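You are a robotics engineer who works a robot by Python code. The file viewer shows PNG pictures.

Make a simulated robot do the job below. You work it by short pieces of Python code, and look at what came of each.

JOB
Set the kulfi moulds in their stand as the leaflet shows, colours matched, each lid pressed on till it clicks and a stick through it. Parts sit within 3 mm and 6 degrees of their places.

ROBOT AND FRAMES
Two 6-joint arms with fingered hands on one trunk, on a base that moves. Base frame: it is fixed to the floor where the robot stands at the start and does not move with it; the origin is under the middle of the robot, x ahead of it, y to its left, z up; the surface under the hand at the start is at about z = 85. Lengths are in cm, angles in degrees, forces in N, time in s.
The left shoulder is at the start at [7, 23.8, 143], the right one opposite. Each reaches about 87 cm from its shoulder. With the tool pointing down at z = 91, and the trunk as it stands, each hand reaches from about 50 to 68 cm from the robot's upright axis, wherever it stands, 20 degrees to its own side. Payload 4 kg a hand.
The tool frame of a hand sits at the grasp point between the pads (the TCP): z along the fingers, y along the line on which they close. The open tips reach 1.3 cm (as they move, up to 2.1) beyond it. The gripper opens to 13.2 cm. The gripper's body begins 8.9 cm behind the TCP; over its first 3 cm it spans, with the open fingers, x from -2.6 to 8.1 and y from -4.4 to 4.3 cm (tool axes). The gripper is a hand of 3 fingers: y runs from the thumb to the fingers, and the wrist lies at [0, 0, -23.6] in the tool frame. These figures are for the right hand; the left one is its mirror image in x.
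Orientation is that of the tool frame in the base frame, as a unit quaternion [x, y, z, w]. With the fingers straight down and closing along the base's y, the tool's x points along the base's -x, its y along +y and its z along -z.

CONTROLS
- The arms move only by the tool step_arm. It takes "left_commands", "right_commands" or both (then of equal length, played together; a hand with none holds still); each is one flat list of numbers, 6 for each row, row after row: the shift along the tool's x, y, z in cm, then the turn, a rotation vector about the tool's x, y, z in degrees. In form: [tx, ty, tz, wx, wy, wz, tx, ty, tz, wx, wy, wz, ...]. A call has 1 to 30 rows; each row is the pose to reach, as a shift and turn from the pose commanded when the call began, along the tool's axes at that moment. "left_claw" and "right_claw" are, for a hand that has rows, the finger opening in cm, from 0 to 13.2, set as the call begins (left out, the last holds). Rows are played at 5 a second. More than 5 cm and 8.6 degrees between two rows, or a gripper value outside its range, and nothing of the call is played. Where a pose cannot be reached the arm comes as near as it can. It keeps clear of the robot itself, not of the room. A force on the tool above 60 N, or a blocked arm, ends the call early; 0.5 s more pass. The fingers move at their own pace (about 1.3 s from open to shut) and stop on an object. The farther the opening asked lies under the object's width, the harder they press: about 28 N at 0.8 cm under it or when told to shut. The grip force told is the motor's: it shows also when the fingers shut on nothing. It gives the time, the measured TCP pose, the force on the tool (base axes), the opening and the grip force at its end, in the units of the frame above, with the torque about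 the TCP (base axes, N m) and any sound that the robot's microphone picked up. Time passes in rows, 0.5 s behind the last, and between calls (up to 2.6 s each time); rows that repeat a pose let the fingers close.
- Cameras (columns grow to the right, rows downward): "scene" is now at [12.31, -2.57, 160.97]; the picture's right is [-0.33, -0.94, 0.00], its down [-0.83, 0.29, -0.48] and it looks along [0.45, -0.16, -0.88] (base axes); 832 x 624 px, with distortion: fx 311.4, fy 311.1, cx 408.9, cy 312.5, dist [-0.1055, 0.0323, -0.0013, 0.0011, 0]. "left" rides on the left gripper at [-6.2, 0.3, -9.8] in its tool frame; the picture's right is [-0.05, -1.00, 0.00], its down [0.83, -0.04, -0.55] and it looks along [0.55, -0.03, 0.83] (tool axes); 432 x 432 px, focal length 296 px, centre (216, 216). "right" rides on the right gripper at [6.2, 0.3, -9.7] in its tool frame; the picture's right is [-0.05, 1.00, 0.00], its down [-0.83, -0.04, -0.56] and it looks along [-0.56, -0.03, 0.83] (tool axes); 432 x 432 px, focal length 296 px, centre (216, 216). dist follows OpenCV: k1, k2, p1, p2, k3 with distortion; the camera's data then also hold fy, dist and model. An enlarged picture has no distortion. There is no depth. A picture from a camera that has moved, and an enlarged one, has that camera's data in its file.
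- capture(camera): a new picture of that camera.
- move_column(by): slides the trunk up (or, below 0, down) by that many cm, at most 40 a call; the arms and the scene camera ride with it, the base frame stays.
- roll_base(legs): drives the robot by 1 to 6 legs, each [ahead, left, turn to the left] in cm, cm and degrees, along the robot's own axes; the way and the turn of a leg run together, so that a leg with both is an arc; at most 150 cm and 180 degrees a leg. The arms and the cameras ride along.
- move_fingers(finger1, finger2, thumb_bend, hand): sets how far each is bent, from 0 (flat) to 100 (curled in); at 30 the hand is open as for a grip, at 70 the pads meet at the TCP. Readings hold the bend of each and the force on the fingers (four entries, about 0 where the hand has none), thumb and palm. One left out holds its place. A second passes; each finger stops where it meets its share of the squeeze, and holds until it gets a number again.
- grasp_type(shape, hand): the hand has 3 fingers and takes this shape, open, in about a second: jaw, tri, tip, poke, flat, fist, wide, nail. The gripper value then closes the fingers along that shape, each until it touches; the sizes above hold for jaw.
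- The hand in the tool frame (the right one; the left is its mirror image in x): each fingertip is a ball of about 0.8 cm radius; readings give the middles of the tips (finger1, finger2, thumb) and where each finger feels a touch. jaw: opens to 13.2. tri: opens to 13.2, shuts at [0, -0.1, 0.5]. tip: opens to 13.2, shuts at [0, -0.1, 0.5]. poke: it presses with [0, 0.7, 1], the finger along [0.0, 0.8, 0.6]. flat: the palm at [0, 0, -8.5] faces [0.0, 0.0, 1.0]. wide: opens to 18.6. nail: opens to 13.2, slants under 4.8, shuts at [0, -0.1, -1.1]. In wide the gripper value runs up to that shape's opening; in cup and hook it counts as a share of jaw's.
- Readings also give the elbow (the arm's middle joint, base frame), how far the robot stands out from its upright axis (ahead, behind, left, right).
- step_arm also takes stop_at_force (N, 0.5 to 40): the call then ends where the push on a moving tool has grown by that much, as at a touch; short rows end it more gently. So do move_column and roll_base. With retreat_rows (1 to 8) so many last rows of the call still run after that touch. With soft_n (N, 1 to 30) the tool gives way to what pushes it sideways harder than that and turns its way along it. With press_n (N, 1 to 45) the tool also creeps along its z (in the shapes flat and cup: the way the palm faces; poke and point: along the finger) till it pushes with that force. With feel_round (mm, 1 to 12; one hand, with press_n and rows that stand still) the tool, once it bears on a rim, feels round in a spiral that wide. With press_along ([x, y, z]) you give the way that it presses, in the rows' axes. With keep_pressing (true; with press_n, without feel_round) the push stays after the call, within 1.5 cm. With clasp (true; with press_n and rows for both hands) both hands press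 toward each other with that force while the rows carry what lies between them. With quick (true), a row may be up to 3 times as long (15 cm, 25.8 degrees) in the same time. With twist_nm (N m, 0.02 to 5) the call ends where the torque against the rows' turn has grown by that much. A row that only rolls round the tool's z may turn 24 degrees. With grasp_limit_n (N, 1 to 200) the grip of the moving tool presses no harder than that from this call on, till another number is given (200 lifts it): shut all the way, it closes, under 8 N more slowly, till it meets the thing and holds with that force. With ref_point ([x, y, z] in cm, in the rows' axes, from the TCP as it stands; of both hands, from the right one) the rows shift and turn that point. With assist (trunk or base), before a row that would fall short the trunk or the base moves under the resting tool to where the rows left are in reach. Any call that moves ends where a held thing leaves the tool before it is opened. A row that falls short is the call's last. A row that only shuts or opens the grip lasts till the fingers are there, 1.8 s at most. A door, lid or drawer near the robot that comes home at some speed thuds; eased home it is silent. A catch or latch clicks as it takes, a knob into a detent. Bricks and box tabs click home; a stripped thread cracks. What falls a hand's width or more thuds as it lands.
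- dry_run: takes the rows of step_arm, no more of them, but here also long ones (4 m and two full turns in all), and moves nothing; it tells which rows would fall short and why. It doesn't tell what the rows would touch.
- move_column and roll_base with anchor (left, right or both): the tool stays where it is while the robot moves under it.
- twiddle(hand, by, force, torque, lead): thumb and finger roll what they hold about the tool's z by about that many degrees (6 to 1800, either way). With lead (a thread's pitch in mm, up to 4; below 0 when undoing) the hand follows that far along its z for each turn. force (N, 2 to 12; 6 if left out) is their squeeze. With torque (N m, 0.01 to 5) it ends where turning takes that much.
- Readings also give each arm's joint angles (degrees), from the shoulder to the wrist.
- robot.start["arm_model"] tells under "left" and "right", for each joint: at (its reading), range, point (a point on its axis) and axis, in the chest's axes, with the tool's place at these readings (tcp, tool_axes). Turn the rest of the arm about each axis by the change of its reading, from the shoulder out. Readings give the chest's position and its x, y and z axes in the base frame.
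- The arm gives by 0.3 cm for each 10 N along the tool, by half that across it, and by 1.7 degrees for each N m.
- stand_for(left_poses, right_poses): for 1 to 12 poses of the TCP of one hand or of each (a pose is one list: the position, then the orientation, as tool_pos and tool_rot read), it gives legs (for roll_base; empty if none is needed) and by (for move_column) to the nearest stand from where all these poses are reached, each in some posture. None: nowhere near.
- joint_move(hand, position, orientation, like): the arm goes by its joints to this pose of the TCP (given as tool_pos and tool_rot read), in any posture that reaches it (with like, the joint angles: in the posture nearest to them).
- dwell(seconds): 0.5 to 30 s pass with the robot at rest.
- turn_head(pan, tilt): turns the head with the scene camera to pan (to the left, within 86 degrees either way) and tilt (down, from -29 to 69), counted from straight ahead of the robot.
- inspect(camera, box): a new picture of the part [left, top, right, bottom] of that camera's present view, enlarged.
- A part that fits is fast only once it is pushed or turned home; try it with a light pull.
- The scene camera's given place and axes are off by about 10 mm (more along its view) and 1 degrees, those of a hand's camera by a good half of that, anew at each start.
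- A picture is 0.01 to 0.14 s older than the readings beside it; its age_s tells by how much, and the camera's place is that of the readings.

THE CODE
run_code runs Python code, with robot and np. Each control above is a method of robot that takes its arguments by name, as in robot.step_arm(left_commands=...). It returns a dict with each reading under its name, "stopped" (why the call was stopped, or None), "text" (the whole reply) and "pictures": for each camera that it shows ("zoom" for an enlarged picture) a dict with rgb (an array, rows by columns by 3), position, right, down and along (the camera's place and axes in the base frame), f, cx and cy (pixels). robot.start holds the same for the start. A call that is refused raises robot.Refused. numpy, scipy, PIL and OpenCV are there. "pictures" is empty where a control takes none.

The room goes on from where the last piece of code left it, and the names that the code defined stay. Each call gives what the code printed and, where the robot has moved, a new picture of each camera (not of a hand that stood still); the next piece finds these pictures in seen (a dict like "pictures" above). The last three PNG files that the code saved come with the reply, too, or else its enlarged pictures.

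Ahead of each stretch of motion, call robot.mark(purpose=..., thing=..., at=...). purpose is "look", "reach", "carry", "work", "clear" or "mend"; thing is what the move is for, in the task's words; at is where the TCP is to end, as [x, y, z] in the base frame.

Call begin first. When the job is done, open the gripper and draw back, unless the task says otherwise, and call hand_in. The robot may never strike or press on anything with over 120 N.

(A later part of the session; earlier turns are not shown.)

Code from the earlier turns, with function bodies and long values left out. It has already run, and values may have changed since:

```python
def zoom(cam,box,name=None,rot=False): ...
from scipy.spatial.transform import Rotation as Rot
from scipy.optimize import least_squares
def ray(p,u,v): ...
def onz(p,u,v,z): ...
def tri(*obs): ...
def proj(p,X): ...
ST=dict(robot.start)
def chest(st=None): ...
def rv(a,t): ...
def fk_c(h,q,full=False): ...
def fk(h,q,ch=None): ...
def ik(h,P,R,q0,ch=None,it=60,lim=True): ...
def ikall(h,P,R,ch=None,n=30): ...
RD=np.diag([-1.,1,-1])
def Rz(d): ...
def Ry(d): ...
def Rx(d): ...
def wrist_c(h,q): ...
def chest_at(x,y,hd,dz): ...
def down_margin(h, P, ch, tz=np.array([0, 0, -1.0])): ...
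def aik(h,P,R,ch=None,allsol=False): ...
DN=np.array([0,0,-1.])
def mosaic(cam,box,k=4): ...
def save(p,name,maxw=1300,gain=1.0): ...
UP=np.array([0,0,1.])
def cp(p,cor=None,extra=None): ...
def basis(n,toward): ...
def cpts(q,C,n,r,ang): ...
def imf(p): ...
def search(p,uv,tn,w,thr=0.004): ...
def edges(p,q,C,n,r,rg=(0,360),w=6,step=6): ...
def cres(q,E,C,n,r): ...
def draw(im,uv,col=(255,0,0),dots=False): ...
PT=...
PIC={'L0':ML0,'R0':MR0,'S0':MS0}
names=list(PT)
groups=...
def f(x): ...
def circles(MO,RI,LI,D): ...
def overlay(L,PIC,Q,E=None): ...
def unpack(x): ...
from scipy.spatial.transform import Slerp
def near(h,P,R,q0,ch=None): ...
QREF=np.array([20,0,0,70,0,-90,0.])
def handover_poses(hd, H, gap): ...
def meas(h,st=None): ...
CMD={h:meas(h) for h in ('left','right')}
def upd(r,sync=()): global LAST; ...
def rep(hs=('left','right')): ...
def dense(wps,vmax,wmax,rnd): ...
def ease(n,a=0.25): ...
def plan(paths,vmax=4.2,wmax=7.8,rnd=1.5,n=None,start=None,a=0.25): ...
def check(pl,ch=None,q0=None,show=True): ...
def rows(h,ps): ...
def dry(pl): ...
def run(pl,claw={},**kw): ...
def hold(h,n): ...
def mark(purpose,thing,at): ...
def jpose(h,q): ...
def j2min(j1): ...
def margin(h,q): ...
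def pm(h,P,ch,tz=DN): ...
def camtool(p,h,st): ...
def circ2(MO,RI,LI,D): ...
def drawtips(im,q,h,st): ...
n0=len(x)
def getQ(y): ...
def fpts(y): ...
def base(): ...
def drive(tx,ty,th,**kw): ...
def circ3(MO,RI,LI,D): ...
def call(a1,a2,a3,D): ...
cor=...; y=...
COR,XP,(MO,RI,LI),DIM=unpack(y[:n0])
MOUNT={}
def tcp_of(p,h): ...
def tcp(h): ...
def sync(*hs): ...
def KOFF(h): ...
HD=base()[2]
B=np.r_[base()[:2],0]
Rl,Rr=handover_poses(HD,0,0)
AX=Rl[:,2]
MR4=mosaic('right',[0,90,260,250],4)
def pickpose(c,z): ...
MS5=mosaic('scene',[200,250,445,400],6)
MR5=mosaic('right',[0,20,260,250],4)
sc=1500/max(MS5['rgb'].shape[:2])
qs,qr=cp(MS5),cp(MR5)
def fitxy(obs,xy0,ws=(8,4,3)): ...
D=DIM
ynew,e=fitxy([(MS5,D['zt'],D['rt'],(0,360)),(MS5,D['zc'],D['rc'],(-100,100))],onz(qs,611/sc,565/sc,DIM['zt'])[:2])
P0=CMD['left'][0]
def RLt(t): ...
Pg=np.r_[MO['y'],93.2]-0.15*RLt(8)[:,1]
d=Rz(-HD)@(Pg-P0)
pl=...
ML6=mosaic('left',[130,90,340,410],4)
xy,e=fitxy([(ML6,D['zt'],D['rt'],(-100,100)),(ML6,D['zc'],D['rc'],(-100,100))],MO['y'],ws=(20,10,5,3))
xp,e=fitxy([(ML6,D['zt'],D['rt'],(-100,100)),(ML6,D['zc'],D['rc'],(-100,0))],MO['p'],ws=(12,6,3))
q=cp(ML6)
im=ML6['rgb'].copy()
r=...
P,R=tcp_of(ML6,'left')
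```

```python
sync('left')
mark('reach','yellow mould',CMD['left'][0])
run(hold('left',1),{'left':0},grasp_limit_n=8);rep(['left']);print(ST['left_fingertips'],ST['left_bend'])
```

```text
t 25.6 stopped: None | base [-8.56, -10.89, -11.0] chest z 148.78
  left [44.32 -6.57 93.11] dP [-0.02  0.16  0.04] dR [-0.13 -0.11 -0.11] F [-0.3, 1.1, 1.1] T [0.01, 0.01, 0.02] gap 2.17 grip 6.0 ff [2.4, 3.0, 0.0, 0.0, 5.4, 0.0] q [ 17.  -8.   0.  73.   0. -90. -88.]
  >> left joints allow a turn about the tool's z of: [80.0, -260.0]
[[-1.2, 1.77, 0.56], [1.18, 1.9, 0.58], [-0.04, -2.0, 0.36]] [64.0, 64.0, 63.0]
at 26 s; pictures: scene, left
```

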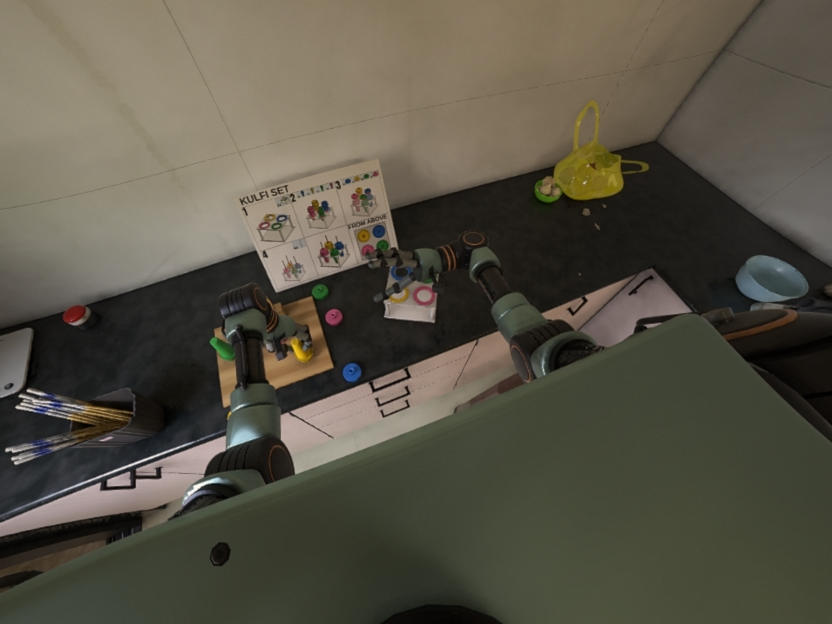

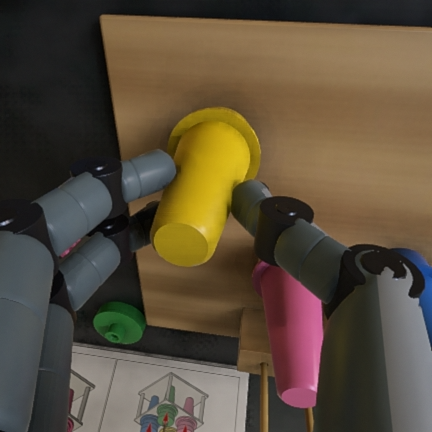

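```python
LM=DIM['zt']-DIM['zb'];LC=DIM['zc']-DIM['zb'];print(LM,LC)
H=B+Rz(HD)@[51,0,110];MH=H+3*AX   # mouth centre at the hand-over
def right_take(M,ax,back):
    # tool z against the mould's tip->mouth axis; mouth plane 0.35 behind the TCP
    z=-np.array(ax);x=Rr[:,0]-z*(Rr[:,0]@z);x/=np.linalg.norm(x);R=np.c_[x,np.cross(z,x),z]
    return M+0.35*z-0.08*R[:,1]-back*z,R
def to_handover(c,tilt):
    P,R=CMD['left'];m=R.T@(np.r_[MO[c],DIM['zb']]-P);Rf=Rz(HD)@Rx(-90)@Rz(-HD)@R;Pf=MH-Rf@m
    def Ri(a):return Rz(HD)@Rx(-a)@Rz(-HD)@R
    return m,R.T@DN,[(P+[0,0,3.5],Ri(2)),(P+[0,0,9]+0.2*(Pf-P)*[1,1,0],Ri(22)),(np.r_[(P+0.6*(Pf-P))[:2],107.5],Ri(55)),(Pf,Rf)]
sync('left','right');MO['y']=xy
mL,aL,wp=to_handover('y',8)
pl=plan({'left':wp,'right':[right_take(MH,AX,4.0)]},vmax=3,wmax=7);check(pl);r=dry(pl)
if 'would fall short' not in r['text']:
    mark('carry','yellow mould',wp[-1][0]);run(pl,{'right':5.6});rep()
```

```text
9.711359228186893 2.300394748091165
left 17 rows; margin 1.6 min [  17.   -8.    0.   47.    0. -100. -110.] max [ 22.   7.   0.  85. 100. -91. -83.] step 9.8
right 17 rows; margin 17.5 min [  20.    7.    0.   57.   96.  -95. -103.] max [  20.   10.    0.   59.   98.  -94. -102.] step 0.2
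every row is in reach
left fingertips at the last pose, as now bent (base frame): [[40.9, -16.5, 111.8], [43.3, -17.0, 111.8], [42.0, -17.2, 108.0]]
right fingertips at the last pose, as now bent (base frame): [[39.2, -26.4, 117.3], [41.6, -26.9, 117.3], [40.3, -26.7, 102.4]]
t 29.3 stopped: None | base [-8.56, -10.89, -11.0] chest z 148.75
  left [ 42.12 -16.49 109.96] dP [-0.03  0.19  0.17] dR [-0.33  0.1  -0.05] F [0.1, -0.1, -0.2] T [0.0, 0.0, 0.01] gap 2.21 grip 8.2 ff [2.8, 3.6, 0.0, 0.0, 6.3, 0.0] q [  22.    4.    0.   48.  100.  -95. -110.]
  right [ 40.33 -27.1  109.92] dP [0.13 0.08 0.  ] dR [ 0.11  0.32 -0.04] F [-0.3, -0.5, 0.0] T [0.02, -0.03, -0.02] gap 5.49 grip 0.1 ff [0.0, 0.1, 0.0, 0.0, 0.0, 0.0] q [  20.    7.    0.   56.   96.  -94. -103.]
  >> left joints allow a turn about the tool's z of: [60.0, -280.0] | right joints allow a turn about the tool's z of: [270.0, -60.0]
at 29 s; pictures: scene, right, left
```

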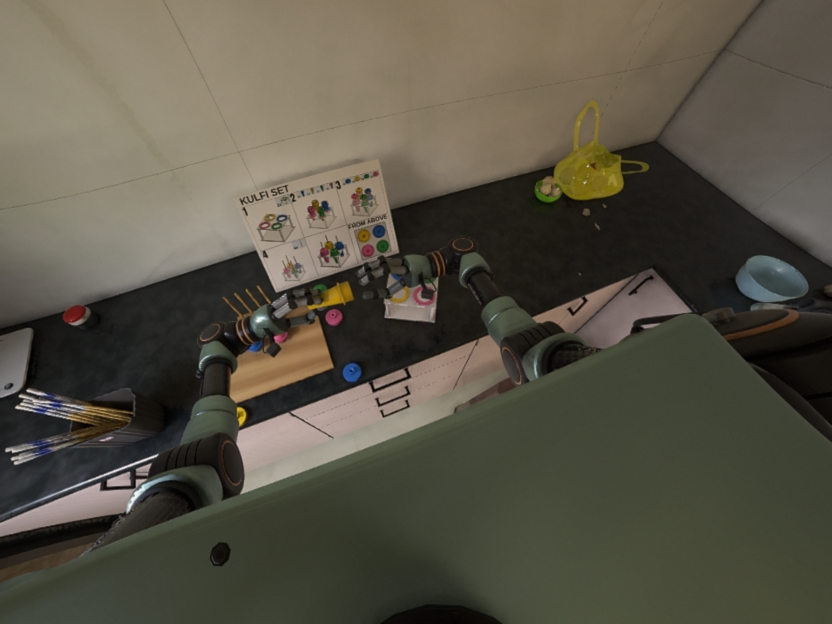

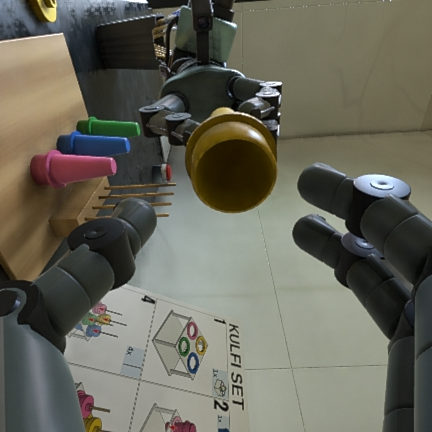

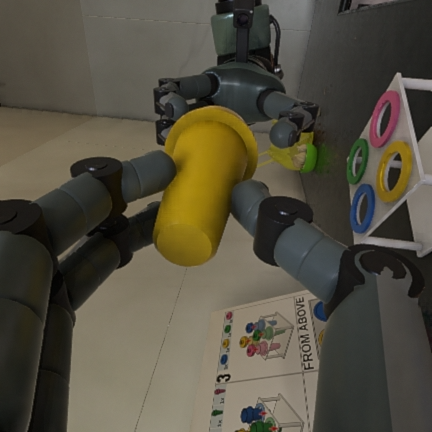

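```python
MR7=mosaic('right',[90,95,380,290],4);ML7=mosaic('left',[140,90,280,280],4);MS7=mosaic('scene',[280,235,419,339],6)
PIC.update(R7=MR7,L7=ML7,S7=MS7)
def mcirc(M,a):
    # M mouth centre, a = tip->mouth axis
    return [(M,2.08),(M-(LC-0.25)*a,D['rc']),(M-LC*a,D['rc']),(M-LM*a,D['rt'])]
def show_mould(p,M,a,tips=None):
    q=cp(p);im=np.clip(255*(p['rgb']/255.)**0.75,0,255).astype(np.uint8)
    for C,r in mcirc(M,a):draw(im,proj(q,cpts(q,C,a,r,np.arange(0,361,5))),(255,255,255))
    if tips:
        P,R=tcp_of(p,tips)
        for t in p['st'][tips+'_fingertips']:
            C=P+R@np.array(t);n=C-q['position'];n/=np.linalg.norm(n);u,v=basis(n,np.array([.3,.5,.8]));tt=np.linspace(0,2*np.pi,60)[:,None]
            draw(im,proj(q,C+0.8*(np.cos(tt)*u+np.sin(tt)*v)),(255,0,0))
    return im
P,R=tcp_of(ML7,'left');M=P+R@mL;a=R@aL;print(M,a,MH,AX)
save(show_mould(MR7,M,a,'right'),'a.png');save(show_mould(ML7,M,a),'b.png');save(show_mould(MS7,M,a),'c.png')
```

```text
[ 41.12 -23.52 110.14] [-0.19 -0.98  0.01] [ 40.9 -23.6 110. ] [-0.19 -0.98 -0.  ]
at 29 s; pictures: a.png, b.png, c.png
```

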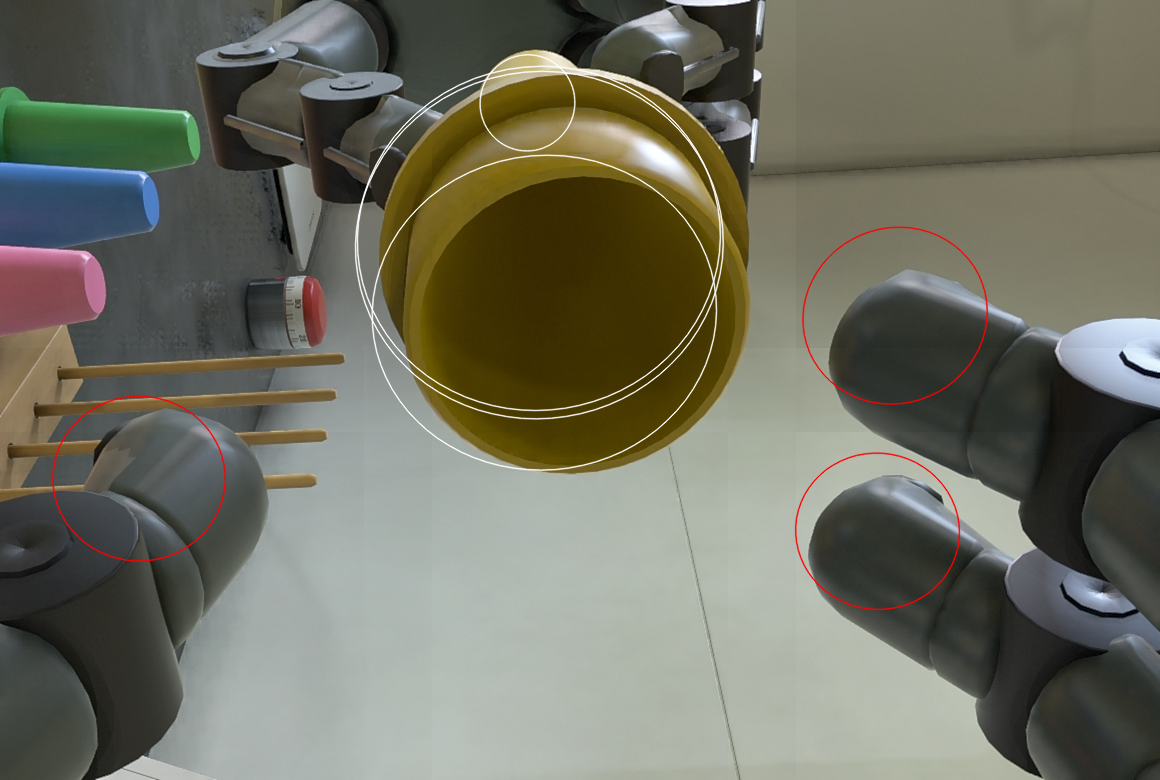

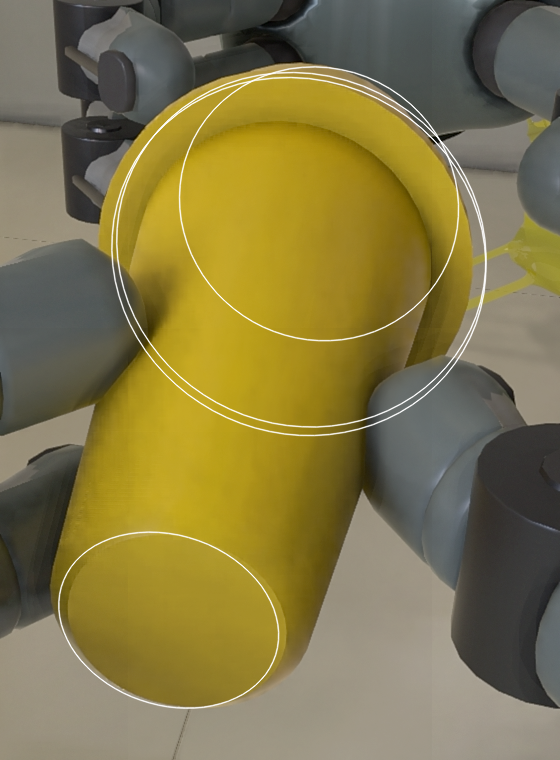

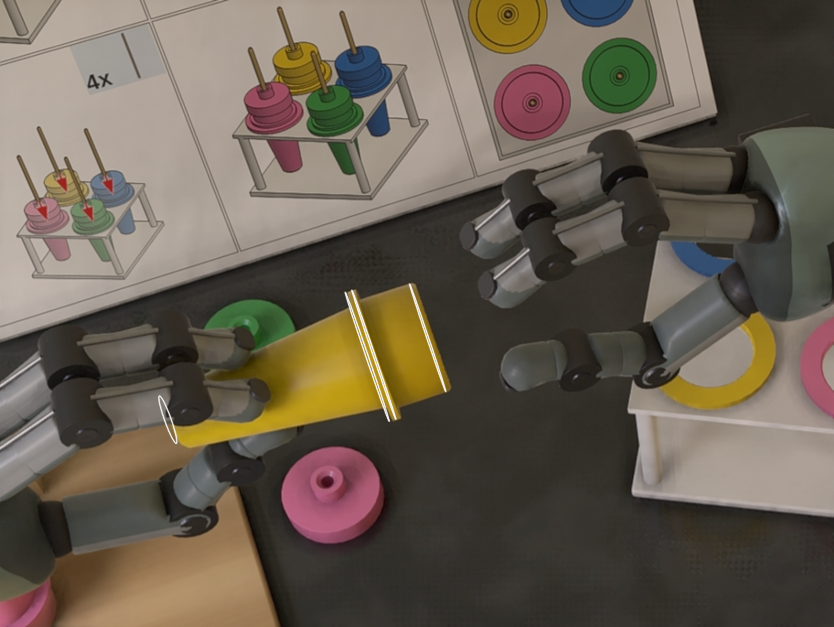

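```python
for a,p in PIC.items():
    if p['cam']!='scene':print(a,*camtool(p,p['cam'],p['st']))
MO0=dict(MO);MO0['y']=np.array([52.37,-10.12]);MY=MO['y'].copy()
for h in ('left','right'):
    ps=[p for p in PIC.values() if p['cam']==h];ct=[camtool(p,h,p['st']) for p in ps]
    MOUNT[h]=(np.mean([c[0] for c in ct],0),Rot.from_rotvec(np.radians(np.mean([c[1] for c in ct],0))).as_matrix());print(h,MOUNT[h][0])
# points in the side view
for n,uv in dict(tg=(541,136),tb=(498,195),h1=(414,364),h2=(391,398),h3=(365,435)).items():PT[n]['R4']=uv
PT['bnl']['R5']=(252,50)
TIPS=[('L2','left',0,(354,503)),('L2','left',1,(375,655)),('L2','left',2,(855,602)),('R7','right',0,(918,355)),('R7','right',1,(888,553)),('R7','right',2,(178,492))]
def tipres(cor):
    return np.concatenate([(proj(cp(PIC[a],cor),(lambda P,R:P+R@np.array(PIC[a]['st'][h+'_fingertips'][i]))(*tcp_of(PIC[a],h)))[0]-uv)/6 for a,h,i,uv in TIPS])
views=list(PIC);nv=len(views)
def unit(v):return np.array(v,float)/np.linalg.norm(v)
a0=unit(a+[0,0,0.045]);M0=M+[0,0,0.27]
y=np.r_[y[:n0],M0,a0[0],a0[2],MY,np.zeros(6*nv)];n1=n0+7
def getQ(y):
    cor=dict(scene=y[:6],left=y[6:12],right=y[12:18]);ex=y[n1:].reshape(-1,6)
    return {a:cp(PIC[a],cor,ex[i]) for i,a in enumerate(views)},cor
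def fpts(y,Q,cor):
    X=dict(zip(names,y[18:18+3*len(names)].reshape(-1,3)))
    r=[y[:6]/[.6,.6,1,.6,.6,.6],y[6:18]/.35,(y[n1:].reshape(-1,6)/[.03,.03,.03,.06,.06,.06]).ravel(),tipres(cor)]
    for n in names:
        for a,uv in PT[n].items():r.append((proj(Q[a],X[n])[0]-uv)/2.5)
    for g in groups:r.append([(X[a][2]-X[g[0]][2])/.03 for a in g[1:]])
    return np.concatenate(r)
def allc(y):
    _,X,(a1,a2,a3),D=unpack(y[:n0]);L=call(a1,a2,a3,D);my=y[n0+5:n1]
    for c in 'gbpy':L+=[('R4',np.r_[a1[c],D['zt']],D['rt'],(-100,100)),('R4',np.r_[a1[c],D['zb']],D['rm'],(-60,60))]
    L+=[('R5',np.r_[my,D['zt']],D['rt'],(-100,100)),('S5',np.r_[my,D['zt']],D['rt'],(0,360)),('S5',np.r_[my,D['zc']],D['rc'],(-100,100)),('L6',np.r_[my,D['zt']],D['rt'],(-100,100)),('L6',np.r_[my,D['zc']],D['rc'],(-100,100)),('L6',np.r_[a1['p'],D['zt']],D['rt'],(-100,100))]
    L=[(a,C,UP,r,rg) for a,C,r,rg in L]
    M=y[n0:n0+3];ax=np.array([y[n0+3],-np.sqrt(1-y[n0+3]**2-y[n0+4]**2),y[n0+4]]);lm=D['zt']-D['zb'];lc=D['zc']-D['zb']
    L+=[('R7',M,ax,D['rm'],(70,290)),('R7',M-(lc-0.2)*ax,ax,D['rc'],(-70,70)),('L7',M-lc*ax,ax,D['rc'],(-70,70)),('L7',M-lm*ax,ax,D['rt'],(-100,100))]
    return L
def stage(y,w):
    Q,cor=getQ(y);EE=[edges(PIC[a],Q[a],C,n,r,rg,w.get(a,w['*']),15 if a[1]!='7' else 8) for a,C,n,r,rg in allc(y)] if w else None
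    def f3(y):
        Q,cor=getQ(y)
        return np.concatenate([fpts(y,Q,cor)]+([cres(Q[a],E,C,n,r)/1.5 for E,(a,C,n,r,rg) in zip(EE,allc(y))] if w else []))
    s=least_squares(f3,y,loss='soft_l1',max_nfev=6);print(s.cost,len(s.fun),s.x[:18].reshape(3,6));return s
for w in ({'*':4,'R4':12,'R5':12,'L6':10,'R7':18,'L7':12},{'*':4,'R4':6,'R5':8,'L6':8,'R7':10,'L7':8},{'*':3,'R7':5},{'*':3}):
    s=stage(y,w);y=s.x
Q,cor=getQ(y);print(tipres(cor)*6)
COR,XP,(MO0,RI,LI),DIM=unpack(y[:n0]);D=DIM;LM=D['zt']-D['zb'];LC=D['zc']-D['zb']
print(MO0,RI,LI,{a:round(float(b),2) for a,b in DIM.items()},y[n0:n1],sep='\n');print(dict(zip(views,np.round(y[n1:].reshape(-1,6),2).tolist())))
M=y[n0:n0+3].copy();a=np.array([y[n0+3],-np.sqrt(1-y[n0+3]**2-y[n0+4]**2),y[n0+4]])
save(show_mould(MR7,M,a,'right'),'a.png');save(show_mould(ML7,M,a),'b.png');save(show_mould(MS7,M,a),'c.png')
```

```text
L0 [-6.31  0.27 -9.77] [-25.89  27.26 -90.02]
R0 [ 6.52  0.22 -9.8 ] [-26.04 -27.38  90.03]
L1 [-6.3   0.25 -9.62] [-25.95  27.09 -90.07]
R1 [ 6.53  0.28 -9.73] [-25.94 -27.36  90.12]
L2 [-6.16  0.38 -9.63] [-25.91  27.29 -90.03]
L3 [-6.22  0.39 -9.63] [-26.07  27.27 -89.96]
R3 [ 6.43  0.4  -9.76] [-25.79 -27.36  89.98]
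R4 [ 6.27  0.31 -9.87] [-25.88 -27.34  90.04]
R5 [ 6.35  0.26 -9.82] [-25.88 -27.27  90.06]
L6 [-6.14  0.48 -9.64] [-25.76  27.26 -90.13]
R7 [ 6.38  0.24 -9.85] [-25.8  -27.19  90.02]
L7 [-5.94  0.23 -9.68] [-25.92  27.22 -90.  ]
left [-6.18  0.33 -9.66]
right [ 6.41  0.29 -9.81]
Traceback (most recent call last):
  File "code36", line 16, in <module>
    a0=unit(a+[0,0,0.045]);M0=M+[0,0,0.27]
            ~^~~~~~~~~~~~
TypeError: can only concatenate str (not "list") to str
at 29 s; pictures: none, as the robot has not moved
```

```python
P,R=tcp_of(ML7,'left');M=P+R@mL;ax_=R@aL
a0=unit(ax_+[0,0,0.045]);M0=M+[0,0,0.27]
y=np.r_[y[:n0],M0,a0[0],a0[2],MY,np.zeros(6*nv)];n1=n0+7
def getQ(y):
    cor=dict(scene=y[:6],left=y[6:12],right=y[12:18]);ex=y[n1:].reshape(-1,6)
    return {a:cp(PIC[a],cor,ex[i]) for i,a in enumerate(views)},cor
def fpts(y,Q,cor):
    X=dict(zip(names,y[18:18+3*len(names)].reshape(-1,3)))
    r=[y[:6]/[.6,.6,1,.6,.6,.6],y[6:18]/.35,(y[n1:].reshape(-1,6)/[.03,.03,.03,.06,.06,.06]).ravel(),tipres(cor)]
    for n in names:
        for a,uv in PT[n].items():r.append((proj(Q[a],X[n])[0]-uv)/2.5)
    for g in groups:r.append([(X[a][2]-X[g[0]][2])/.03 for a in g[1:]])
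    return np.concatenate(r)
def allc(y):
    _,X,(a1,a2,a3),D=unpack(y[:n0]);L=call(a1,a2,a3,D);my=y[n0+5:n1]
    for c in 'gbpy':L+=[('R4',np.r_[a1[c],D['zt']],D['rt'],(-100,100)),('R4',np.r_[a1[c],D['zb']],D['rm'],(-60,60))]
    L+=[('R5',np.r_[my,D['zt']],D['rt'],(-100,100)),('S5',np.r_[my,D['zt']],D['rt'],(0,360)),('S5',np.r_[my,D['zc']],D['rc'],(-100,100)),('L6',np.r_[my,D['zt']],D['rt'],(-100,100)),('L6',np.r_[my,D['zc']],D['rc'],(-100,100)),('L6',np.r_[a1['p'],D['zt']],D['rt'],(-100,100))]
    L=[(a,C,UP,r,rg) for a,C,r,rg in L]
    M=y[n0:n0+3];ax=np.array([y[n0+3],-np.sqrt(1-y[n0+3]**2-y[n0+4]**2),y[n0+4]]);lm=D['zt']-D['zb'];lc=D['zc']-D['zb']
    L+=[('R7',M,ax,D['rm'],(70,290)),('R7',M-(lc-0.2)*ax,ax,D['rc'],(-70,70)),('L7',M-lc*ax,ax,D['rc'],(-70,70)),('L7',M-lm*ax,ax,D['rt'],(-100,100))]
    return L
def stage(y,w):
    Q,cor=getQ(y);EE=[edges(PIC[a],Q[a],C,n,r,rg,w.get(a,w['*']),15 if a[1]!='7' else 8) for a,C,n,r,rg in allc(y)] if w else None
    def f3(y):
        Q,cor=getQ(y)
        return np.concatenate([fpts(y,Q,cor)]+([cres(Q[a],E,C,n,r)/1.5 for E,(a,C,n,r,rg) in zip(EE,allc(y))] if w else []))
    s=least_squares(f3,y,loss='soft_l1',max_nfev=5);print(s.cost,len(s.fun),s.x[:18].reshape(3,6));return s
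for w in ({'*':4,'R4':12,'R5':12,'L6':10,'R7':18,'L7':12},{'*':4,'R4':6,'R5':8,'L6':8,'R7':10,'L7':8},{'*':3,'R7':5}):
    s=stage(y,w);y=s.x
Q,cor=getQ(y);print(tipres(cor)*6)
COR,XP,(MO0,RI,LI),DIM=unpack(y[:n0]);D=DIM;LM=D['zt']-D['zb'];LC=D['zc']-D['zb']
print(MO0,RI,LI,{a:round(float(b),2) for a,b in DIM.items()},y[n0:n1],sep='\n');print(dict(zip(views,np.round(y[n1:].reshape(-1,6),2).tolist())))
M=y[n0:n0+3].copy();ax_=np.array([y[n0+3],-np.sqrt(1-y[n0+3]**2-y[n0+4]**2),y[n0+4]])
save(show_mould(MR7,M,ax_,'right'),'a.png');save(show_mould(ML7,M,ax_),'b.png');save(show_mould(MS7,M,ax_),'c.png')
```

```text
547.6983406879643 2380 [[-0.48  0.39 -0.63  0.39  0.82  1.26]
 [ 0.49  0.16 -0.08 -0.1   0.25  0.07]
 [-0.37 -0.23  0.4   0.44 -0.34  0.11]]
333.90401368573697 2413 [[-0.49  0.38 -0.62  0.39  0.82  1.26]
 [ 0.5   0.2  -0.11 -0.08  0.26  0.06]
 [-0.36 -0.21  0.37  0.45 -0.34  0.13]]
206.33019357637505 2413 [[-0.6   0.22 -0.52  0.33  0.85  1.24]
 [ 0.5   0.27 -0.16 -0.02  0.27  0.05]
 [-0.33 -0.15  0.4   0.5  -0.24  0.15]]
[ -7.48  -6.03  -3.02  -1.66   2.49   7.38  -8.99 -13.65   2.83  -4.01  -6.15   7.25]
{'g': array([56.11, 11.59]), 'b': array([54.86,  4.29]), 'p': array([53.6 , -2.98]), 'y': array([ 52.35, -10.24])}
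{'g': array([ 45.34, -47.54]), 'b': array([ 49.95, -41.78]), 'p': array([ 39.58, -42.93]), 'y': array([ 44.18, -37.18])}
{'g': array([ 61.95, -19.19]), 'b': array([ 33.35, -15.78]), 'p': array([ 51.45, -19.  ]), 'y': array([38.19, 15.78])}
{'zt': 95.63, 'rt': 0.9, 'zc': 88.2, 'rc': 2.5, 'zb': 85.87, 'rm': 2.07, 'zr': 93.63, 'ro': 3.16, 'ri': 1.98, 'zl': 86.22, 'rl': 2.45, 'zk': 87.21, 'rk': 0.8, 'zs': 85.03}
[ 40.93 -23.66 110.34  -0.21   0.03  44.44  -6.88]
{'L0': [-0.01, -0.02, -0.07, 0.02, -0.06, 0.03], 'R0': [0.02, 0.01, 0.01, 0.05, -0.03, 0.0], 'S0': [0.0, 0.0, 0.01, -0.02, -0.01, 0.02], 'L1': [-0.0, 0.0, -0.01, -0.0, 0.01, 0.01], 'R1': [0.04, -0.01, -0.01, -0.08, -0.06, 0.06], 'S1': [-0.01, 0.0, 0.0, -0.01, -0.0, -0.0], 'L2': [0.02, -0.01, 0.0, -0.02, -0.0, -0.01], 'L3': [-0.02, -0.17, 0.04, 0.02, -0.0, -0.08], 'R3': [-0.01, -0.0, 0.0, -0.01, 0.03, -0.01], 'S3': [0.0, -0.01, -0.01, 0.01, 0.0, -0.05], 'R4': [-0.04, 0.03, 0.01, 0.08, 0.02, 0.05], 'S5': [-0.0, 0.0, -0.0, 0.02, -0.0, 0.01], 'R5': [-0.01, 0.0, -0.01, -0.01, 0.02, 0.03], 'L6': [0.02, 0.05, -0.01, 0.0, -0.08, 0.04], 'R7': [0.02, -0.01, 0.01, 0.01, -0.01, -0.02], 'L7': [-0.02, 0.01, -0.01, 0.02, -0.0, -0.02], 'S7': [0.0, 0.0, 0.0, -0.0, -0.0, -0.0]}
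at 29 s; pictures: a.png, b.png, c.png
```

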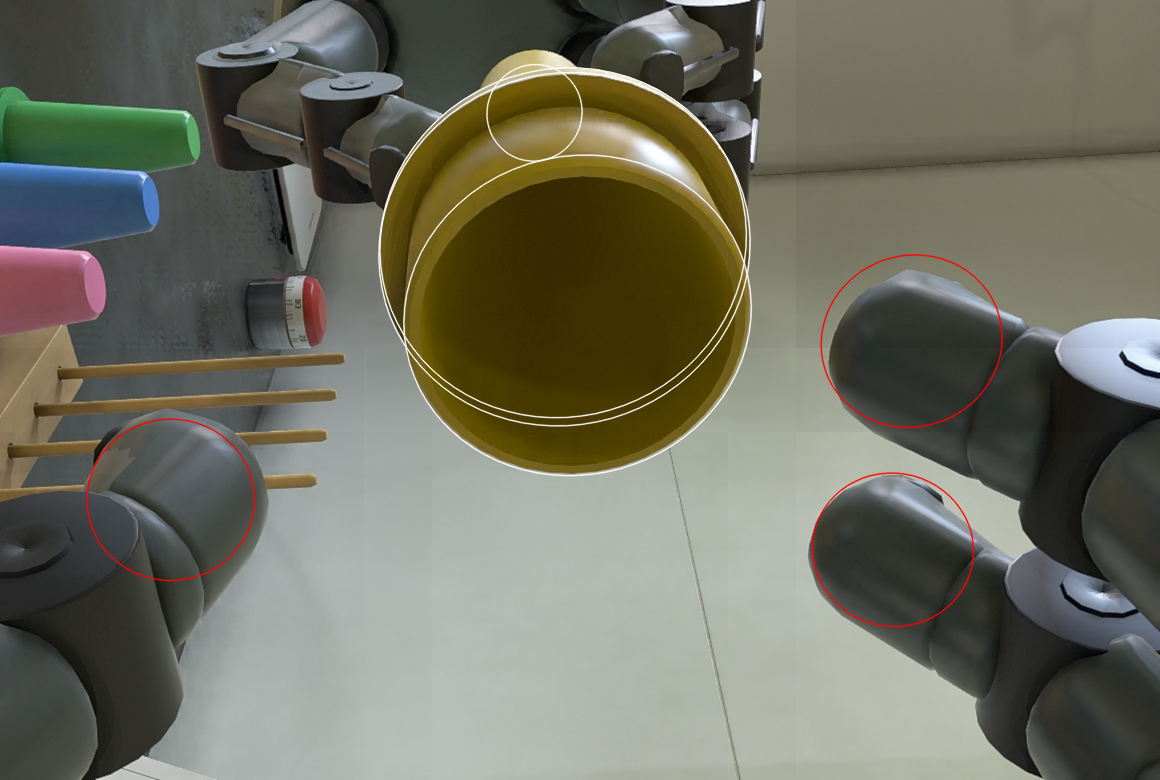

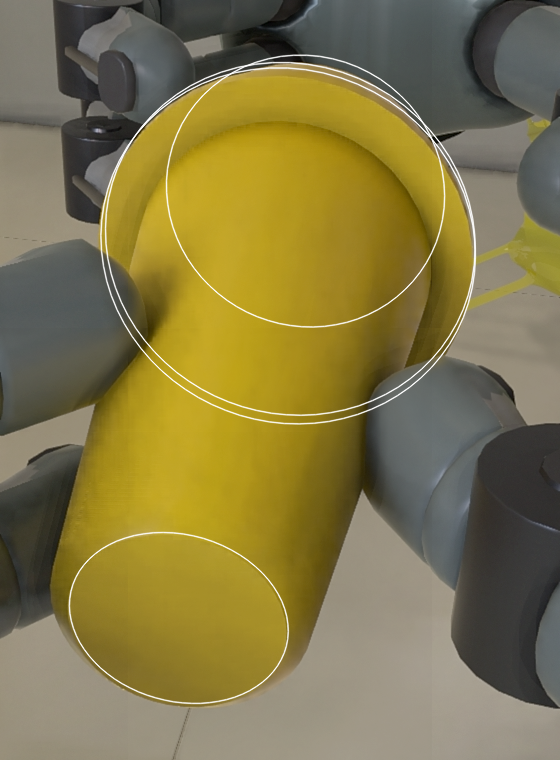

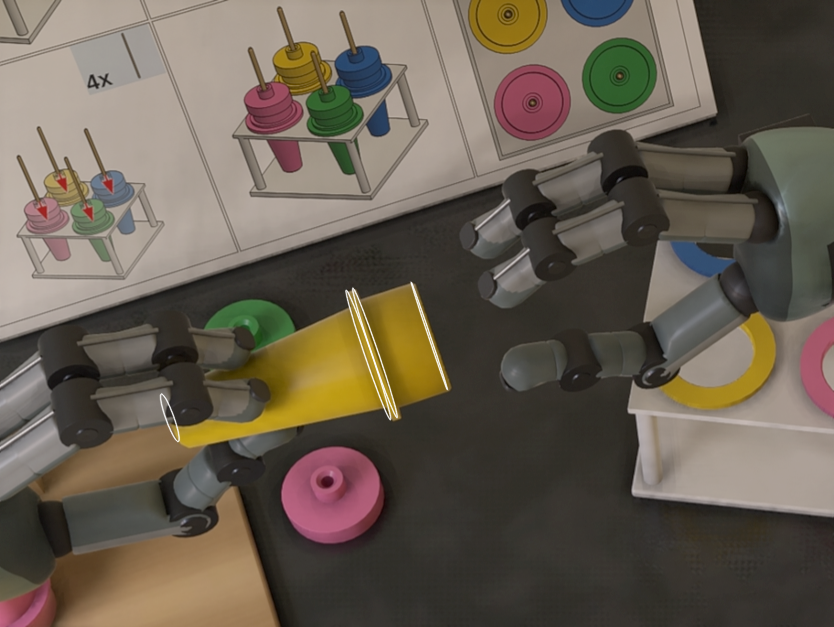

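```python
MO.update({c:MO0[c] for c in 'gbp'})
sync('right')
tg=right_take(M,ax_,0)
pl=plan({'right':[right_take(M,ax_,2.2),tg]},vmax=1.2,wmax=3,rnd=0.8);check(pl)
mark('reach','yellow mould (hand-over)',tg[0]);run(pl,stop_at_force=4);rep();print(tcp('right')[0]-CMD['right'][0])
def fitmould(obs,M,ax,ws=(14,8,4)):
    """obs: list of (pic, depth from mouth, radius, range)"""
    u,v=basis(ax,np.array([.3,.5,.8]));z=np.r_[M,0,0];qq=[cp(o[0]) for o in obs]
    for w in ws:
        a=unit(ax+z[3]*u+z[4]*v);E=[edges(p,q,z[:3]-d*a,a,r,rg,w,6) for q,(p,d,r,rg) in zip(qq,obs)]
        def ff(z):
            a=unit(ax+z[3]*u+z[4]*v);return np.concatenate([cres(q,e,z[:3]-d*a,a,r) for q,e,(p,d,r,rg) in zip(qq,E,obs)]+[z[3:]/0.05,(z[:3]-M)/0.4])
        s=least_squares(ff,z,loss='soft_l1');z=s.x
    return z[:3],unit(ax+z[3]*u+z[4]*v),round(float(np.median(np.abs(s.fun))),2)
MR8=mosaic('right',[120,110,340,290],4)
M2,a2,e=fitmould([(MR8,0,D['rm'],(130,230,-60,60)),(MR8,LC-0.2,D['rc'],(-50,50))],M,ax_);P,R=tcp_of(MR8,'right');print(M2-M,a2-ax_,e,R.T@(M2-P),R.T@a2)
save(show_mould(MR8,M2,a2,'right'),'a.png');zoom('scene',[300,250,400,325],'b.png');
```

```text
right 5 rows; margin 13.4 min [  18.    3.    0.   58.   91.  -93. -102.] max [  20.    7.    0.   63.   95.  -90. -100.] step 3.3
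t 31.2 stopped: None | base [-8.56, -10.89, -11.0] chest z 148.75
  left [ 42.13 -16.47 109.94] dP [-0.02  0.21  0.15] dR [-0.17  0.09 -0.05] F [-0.1, -0.2, 0.0] T [0.0, 0.02, 0.0] gap 2.15 grip 7.8 ff [2.7, 3.9, 0.0, 0.1, 6.4, 0.0] q [  22.    4.    0.   48.  100.  -95. -110.]
  right [ 40.86 -23.28 110.31] dP [-0.14  0.04  0.06] dR [ 0.04 -0.34 -0.04] F [0.1, 0.4, -0.2] T [-0.03, -0.03, -0.02] gap 5.51 grip 0.0 ff [0.0, 0.1, 0.0, 0.0, 0.0, 0.0] q [  18.    3.    0.   63.   91.  -90. -100.]
  >> right joints allow a turn about the tool's z of: [270.0, -70.0]
[0.05 0.05 0.09]
[0.11 0.06 0.12] [-0.02  0.01  0.04] 0.31 [-0.06  0.11 -0.33] [ 0.02  0.05 -1.  ]
at 31 s; pictures: scene, right, a.png, b.png
```

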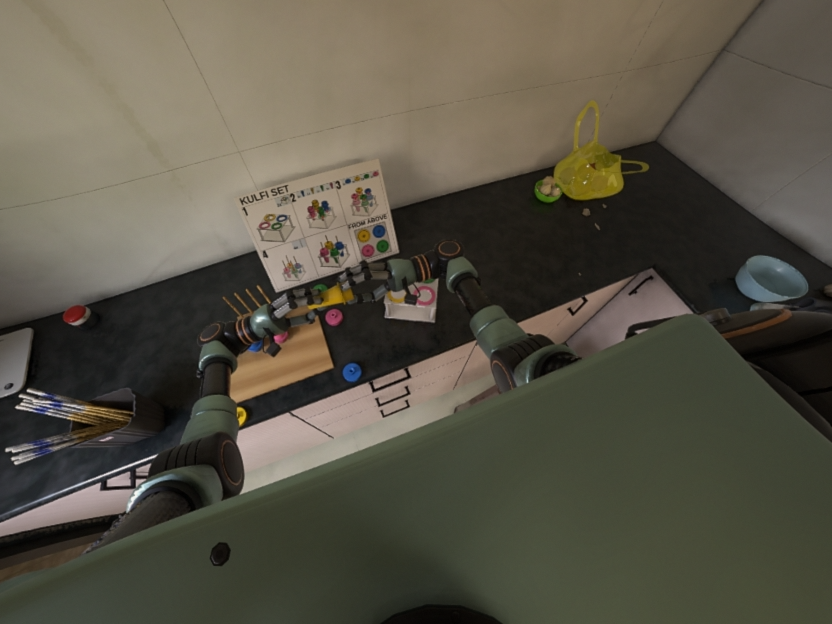

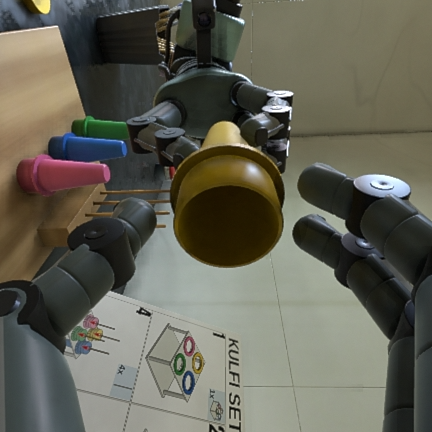

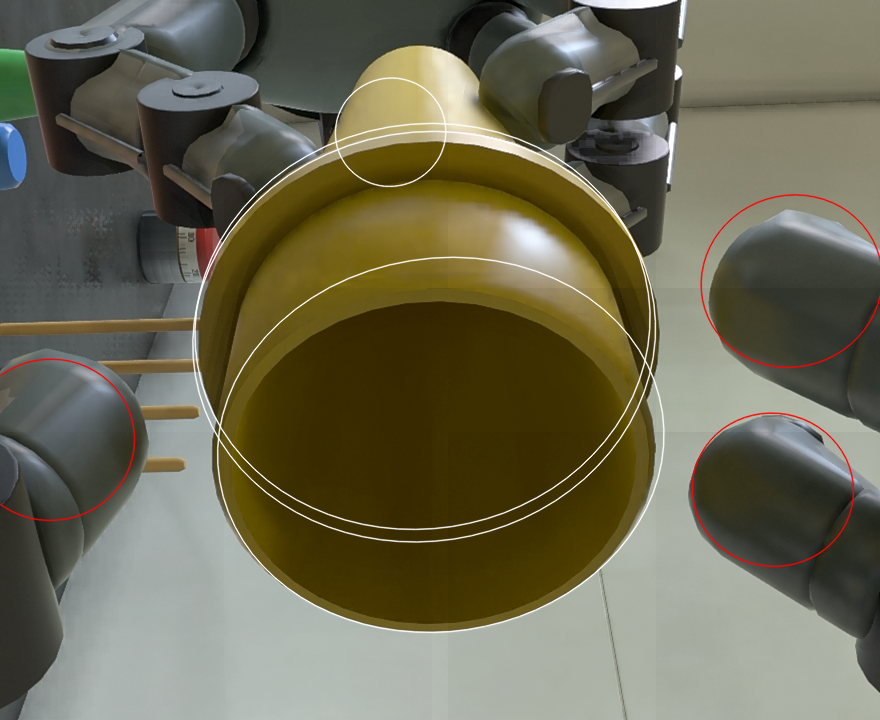

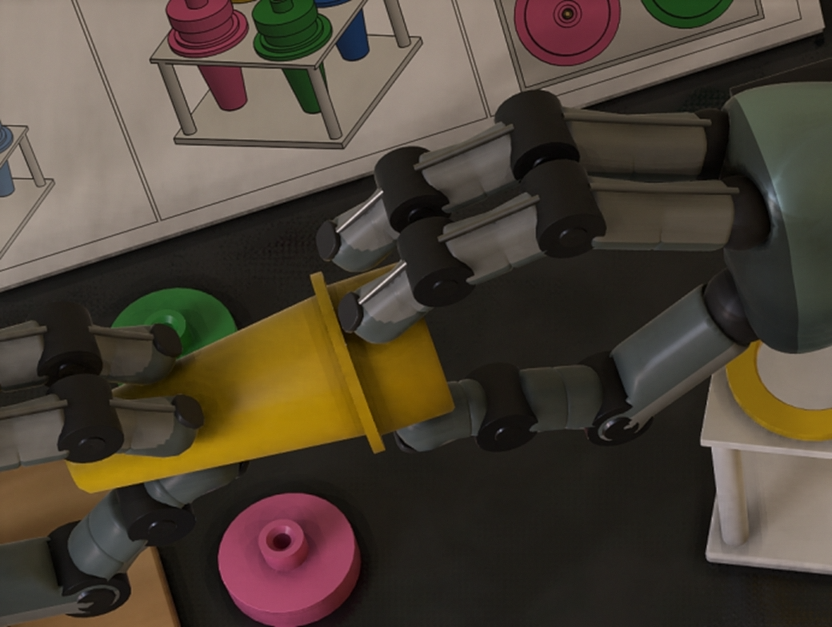

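```python
mark('reach','yellow mould (hand-over)',CMD['right'][0])
run(hold('right',1),{'right':0},grasp_limit_n=10);rep();print(ST['right_fingertips'])
ff=ST['right_finger forces']
if min(ff[0],ff[1])>1 and ff[4]>2.5 and ST['right_finger_gap']>3.3:
    mark('clear','yellow mould',CMD['left'][0]);run(hold('left',1),{'left':4.0});rep();print(ST['right_fingertips'])
```

```text
t 32.5 stopped: None | base [-8.56, -10.89, -11.0] chest z 148.75
  left [ 42.12 -16.49 109.94] dP [-0.03  0.19  0.15] dR [-0.17  0.09 -0.05] F [0.7, 0.3, 0.3] T [-0.04, 0.0, 0.0] gap 2.15 grip 7.8 ff [2.7, 3.9, 0.0, 0.0, 6.3, 0.0] q [  22.    4.    0.   48.  100.  -95. -110.]
  right [ 40.91 -23.29 110.32] dP [-0.09  0.03  0.07] dR [-0.04 -0.33 -0.05] F [-0.5, -0.1, -0.7] T [-0.03, -0.02, -0.01] gap 3.41 grip 10.0 ff [3.9, 3.0, 0.0, 0.1, 7.1, 0.0] q [  18.    3.    0.   63.   91.  -90. -100.]
  >> right joints allow a turn about the tool's z of: [270.0, -70.0]
[[1.18, 2.35, 0.54], [-1.22, 2.38, 0.56], [0.0, -2.7, 0.43]]
t 33.8 stopped: None | base [-8.56, -10.89, -11.0] chest z 148.75
  left [ 42.13 -16.48 109.95] dP [-0.02  0.2   0.16] dR [-0.17  0.09 -0.05] F [0.9, 0.6, -0.6] T [-0.05, -0.01, 0.01] gap 3.94 grip 0.1 ff [0.0, 0.1, 0.0, 0.0, 0.1, 0.1] q [  22.    4.    0.   48.  100.  -95. -110.]
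  right [ 40.9  -23.3  110.31] dP [-0.1   0.02  0.06] dR [-0.04 -0.33 -0.05] F [0.1, 0.6, -0.2] T [0.02, -0.05, -0.01] gap 3.33 grip 10.6 ff [4.6, 4.5, 0.0, 0.0, 9.1, 0.0] q [  18.    3.    0.   63.   91.  -90. -100.]
  >> left joints allow a turn about the tool's z of: [60.0, -280.0]
[[1.18, 2.35, 0.54], [-1.22, 2.38, 0.56], [0.0, -2.7, 0.43]]
at 34 s; pictures: scene, right, left
```

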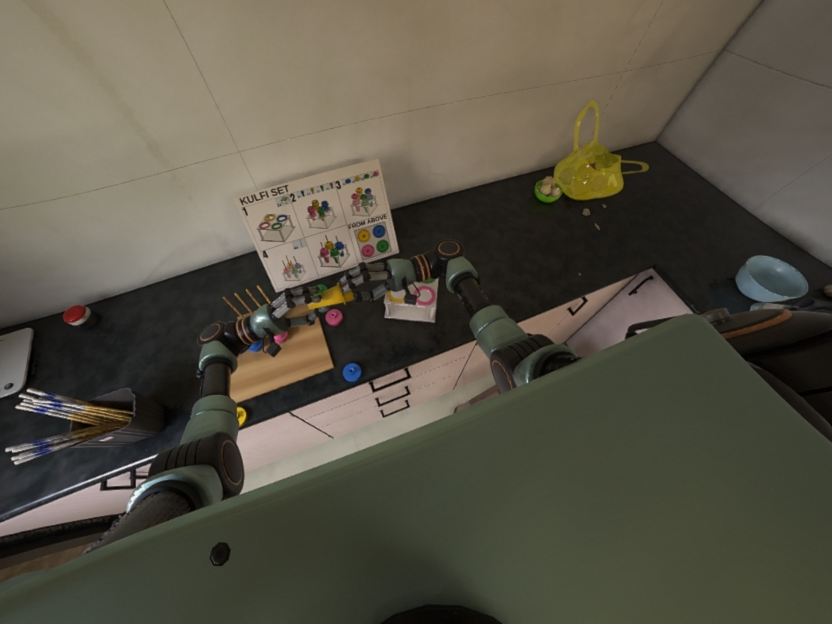

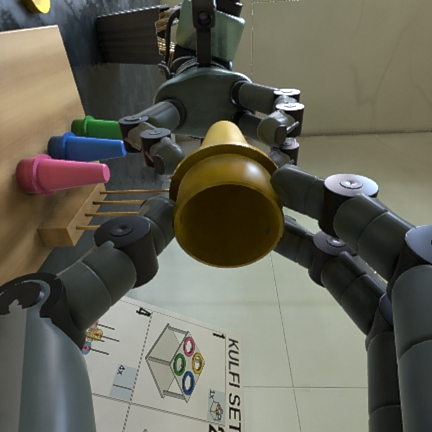

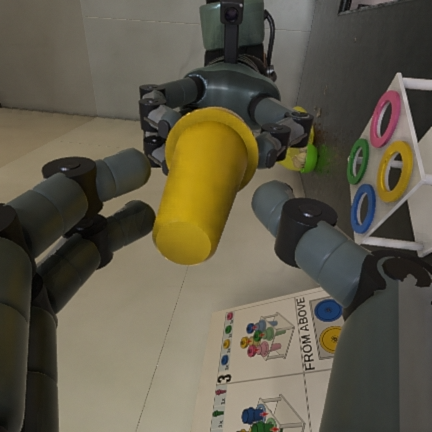

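```python
def held_pose(M,ax,name=None):
    pr=mosaic('right',[150,110,310,290],4);pl_=mosaic('left',[135,90,280,280],4)
    M,ax,e=fitmould([(pr,0,D['rm'],(125,235)),(pr,0,D['rm']-0.12,(0,360)),(pl_,LC,D['rc'],(-70,70)),(pl_,LM,D['rt'],(-100,100))],M,ax,ws=(10,6,4))
    if name:
        a,b=show_mould(pr,M,ax),show_mould(pl_,M,ax);hh=min(len(a),len(b));save(np.hstack([a[:hh],b[:hh]]),name)
    P,R=tcp_of(pr,'right');print('held',R.T@(M-P),R.T@ax,e);return R.T@(M-P),R.T@ax
mR,aR=held_pose(M,ax_,'a.png')
def align(a,b):
    a,b=unit(a),unit(b);v=np.cross(a,b);return rv(unit(v),np.arctan2(np.linalg.norm(v),a@b)) if np.linalg.norm(v)>1e-9 else np.eye(3)
RRS=Rz(-6.4)@RD   # closing along the stand's diagonal
def placepose(c,h,mR,aR,R0=None):
    R0=RRS if R0 is None else R0
    R=align(R0@aR,UP)@R0;return np.r_[RI[c],D['zr']+LC+h]-R@mR,R
def to_ring(c,mR,aR,h=9.0):
    P,R=CMD['right'];Pf,Rf=placepose(c,h,mR,aR);sl=Slerp([0,1],Rot.from_matrix([R,Rf]));Ri=lambda t:sl(t).as_matrix()
    P1=P-3*R[:,2]
    return [(P1,Ri(0.02)),(np.r_[(P1+0.55*(Pf-P1))[:2],109],Ri(0.45)),(np.r_[(P1+0.97*(Pf-P1))[:2],107.3],Ri(0.88)),(Pf,Rf)]
def to_mould(c,z=100):
    P,R=CMD['left'];Pf,Rf=pickpose(c,z);sl=Slerp([0,1],Rot.from_matrix([R,Rf]));Ri=lambda t:sl(t).as_matrix()
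    P1=P-3*R[:,2]
    return [(P1,Ri(0.02)),(np.r_[(P1+0.6*(Pf-P1))[:2],107.5],Ri(0.5)),(np.r_[(P1+0.95*(Pf-P1))[:2],103],Ri(0.9)),(Pf,Rf)]
sync('left','right')
pl=plan({'right':to_ring('y',mR,aR),'left':to_mould('p')},vmax=3,wmax=7.5,rnd=1.0);check(pl);r=dry(pl)
P,R=CMD['right']
for (Pl,Rl_),(Pr,Rr_) in zip(pl['left'],pl['right']):
    tip=Pr+Rr_@(mR-LM*aR);print(Rl_.T@(tip-Pl),tip)
```

```text
held [ 0.03 -0.03 -0.41] [-0.01 -0.   -1.  ] 0.96
right 17 rows; margin 2.2 min [  18.  -11.    0.   63.  -10. -109. -100.] max [ 30.   9.   0.  81.  92. -91. -83.] step 9.5
left 17 rows; margin 9.9 min [  22.   -5.    0.   47.   -4. -101. -110.] max [ 34.  11.   0.  71. 100. -93. -86.] step 9.8
every row is in reach
left fingertips at the last pose, as now bent (base frame): [[51.7, -5.4, 99.6], [54.1, -5.8, 99.6], [54.0, 0.0, 99.7]]
right fingertips at the last pose, as now bent (base frame): [[43.1, -34.6, 103.9], [45.5, -34.9, 103.9], [43.7, -39.8, 104.1]]
[ 0.11  0.37 -0.89] [ 42.79 -14.85 110.  ]
[0.05 0.13 1.77] [ 42.54 -16.12 109.86]
[-0.13 -0.19  4.49] [ 42.46 -17.5  109.27]
[-0.4  -0.4   6.88] [ 42.71 -18.73 108.02]
[-0.68  0.04  9.51] [ 42.98 -20.09 106.71]
[-0.95  1.23 12.2 ] [ 43.24 -21.58 105.44]
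[-1.21  3.23 14.77] [ 43.47 -23.17 104.23]
[-1.48  6.02 17.02] [ 43.69 -24.87 103.09]
[-1.76  9.48 18.54] [ 43.85 -26.5  102.  ]
[-1.92 13.53 18.92] [ 43.96 -28.14 100.98]
[-2.05 17.94 18.43] [ 44.06 -29.86 100.08]
[-2.17 22.51 17.01] [ 44.17 -31.65  99.28]
[-2.29 27.07 14.61] [ 44.26 -33.48  98.61]
[-2.44 31.05 11.51] [ 44.31 -35.15  97.79]
[-2.59 33.47  8.53] [ 44.26 -36.18  96.58]
[-2.68 34.85  6.15] [ 44.21 -36.83  95.67]
[-2.73 35.52  4.8 ] [ 44.18 -37.18  95.2 ]
at 34 s; pictures: scene, a.png
```

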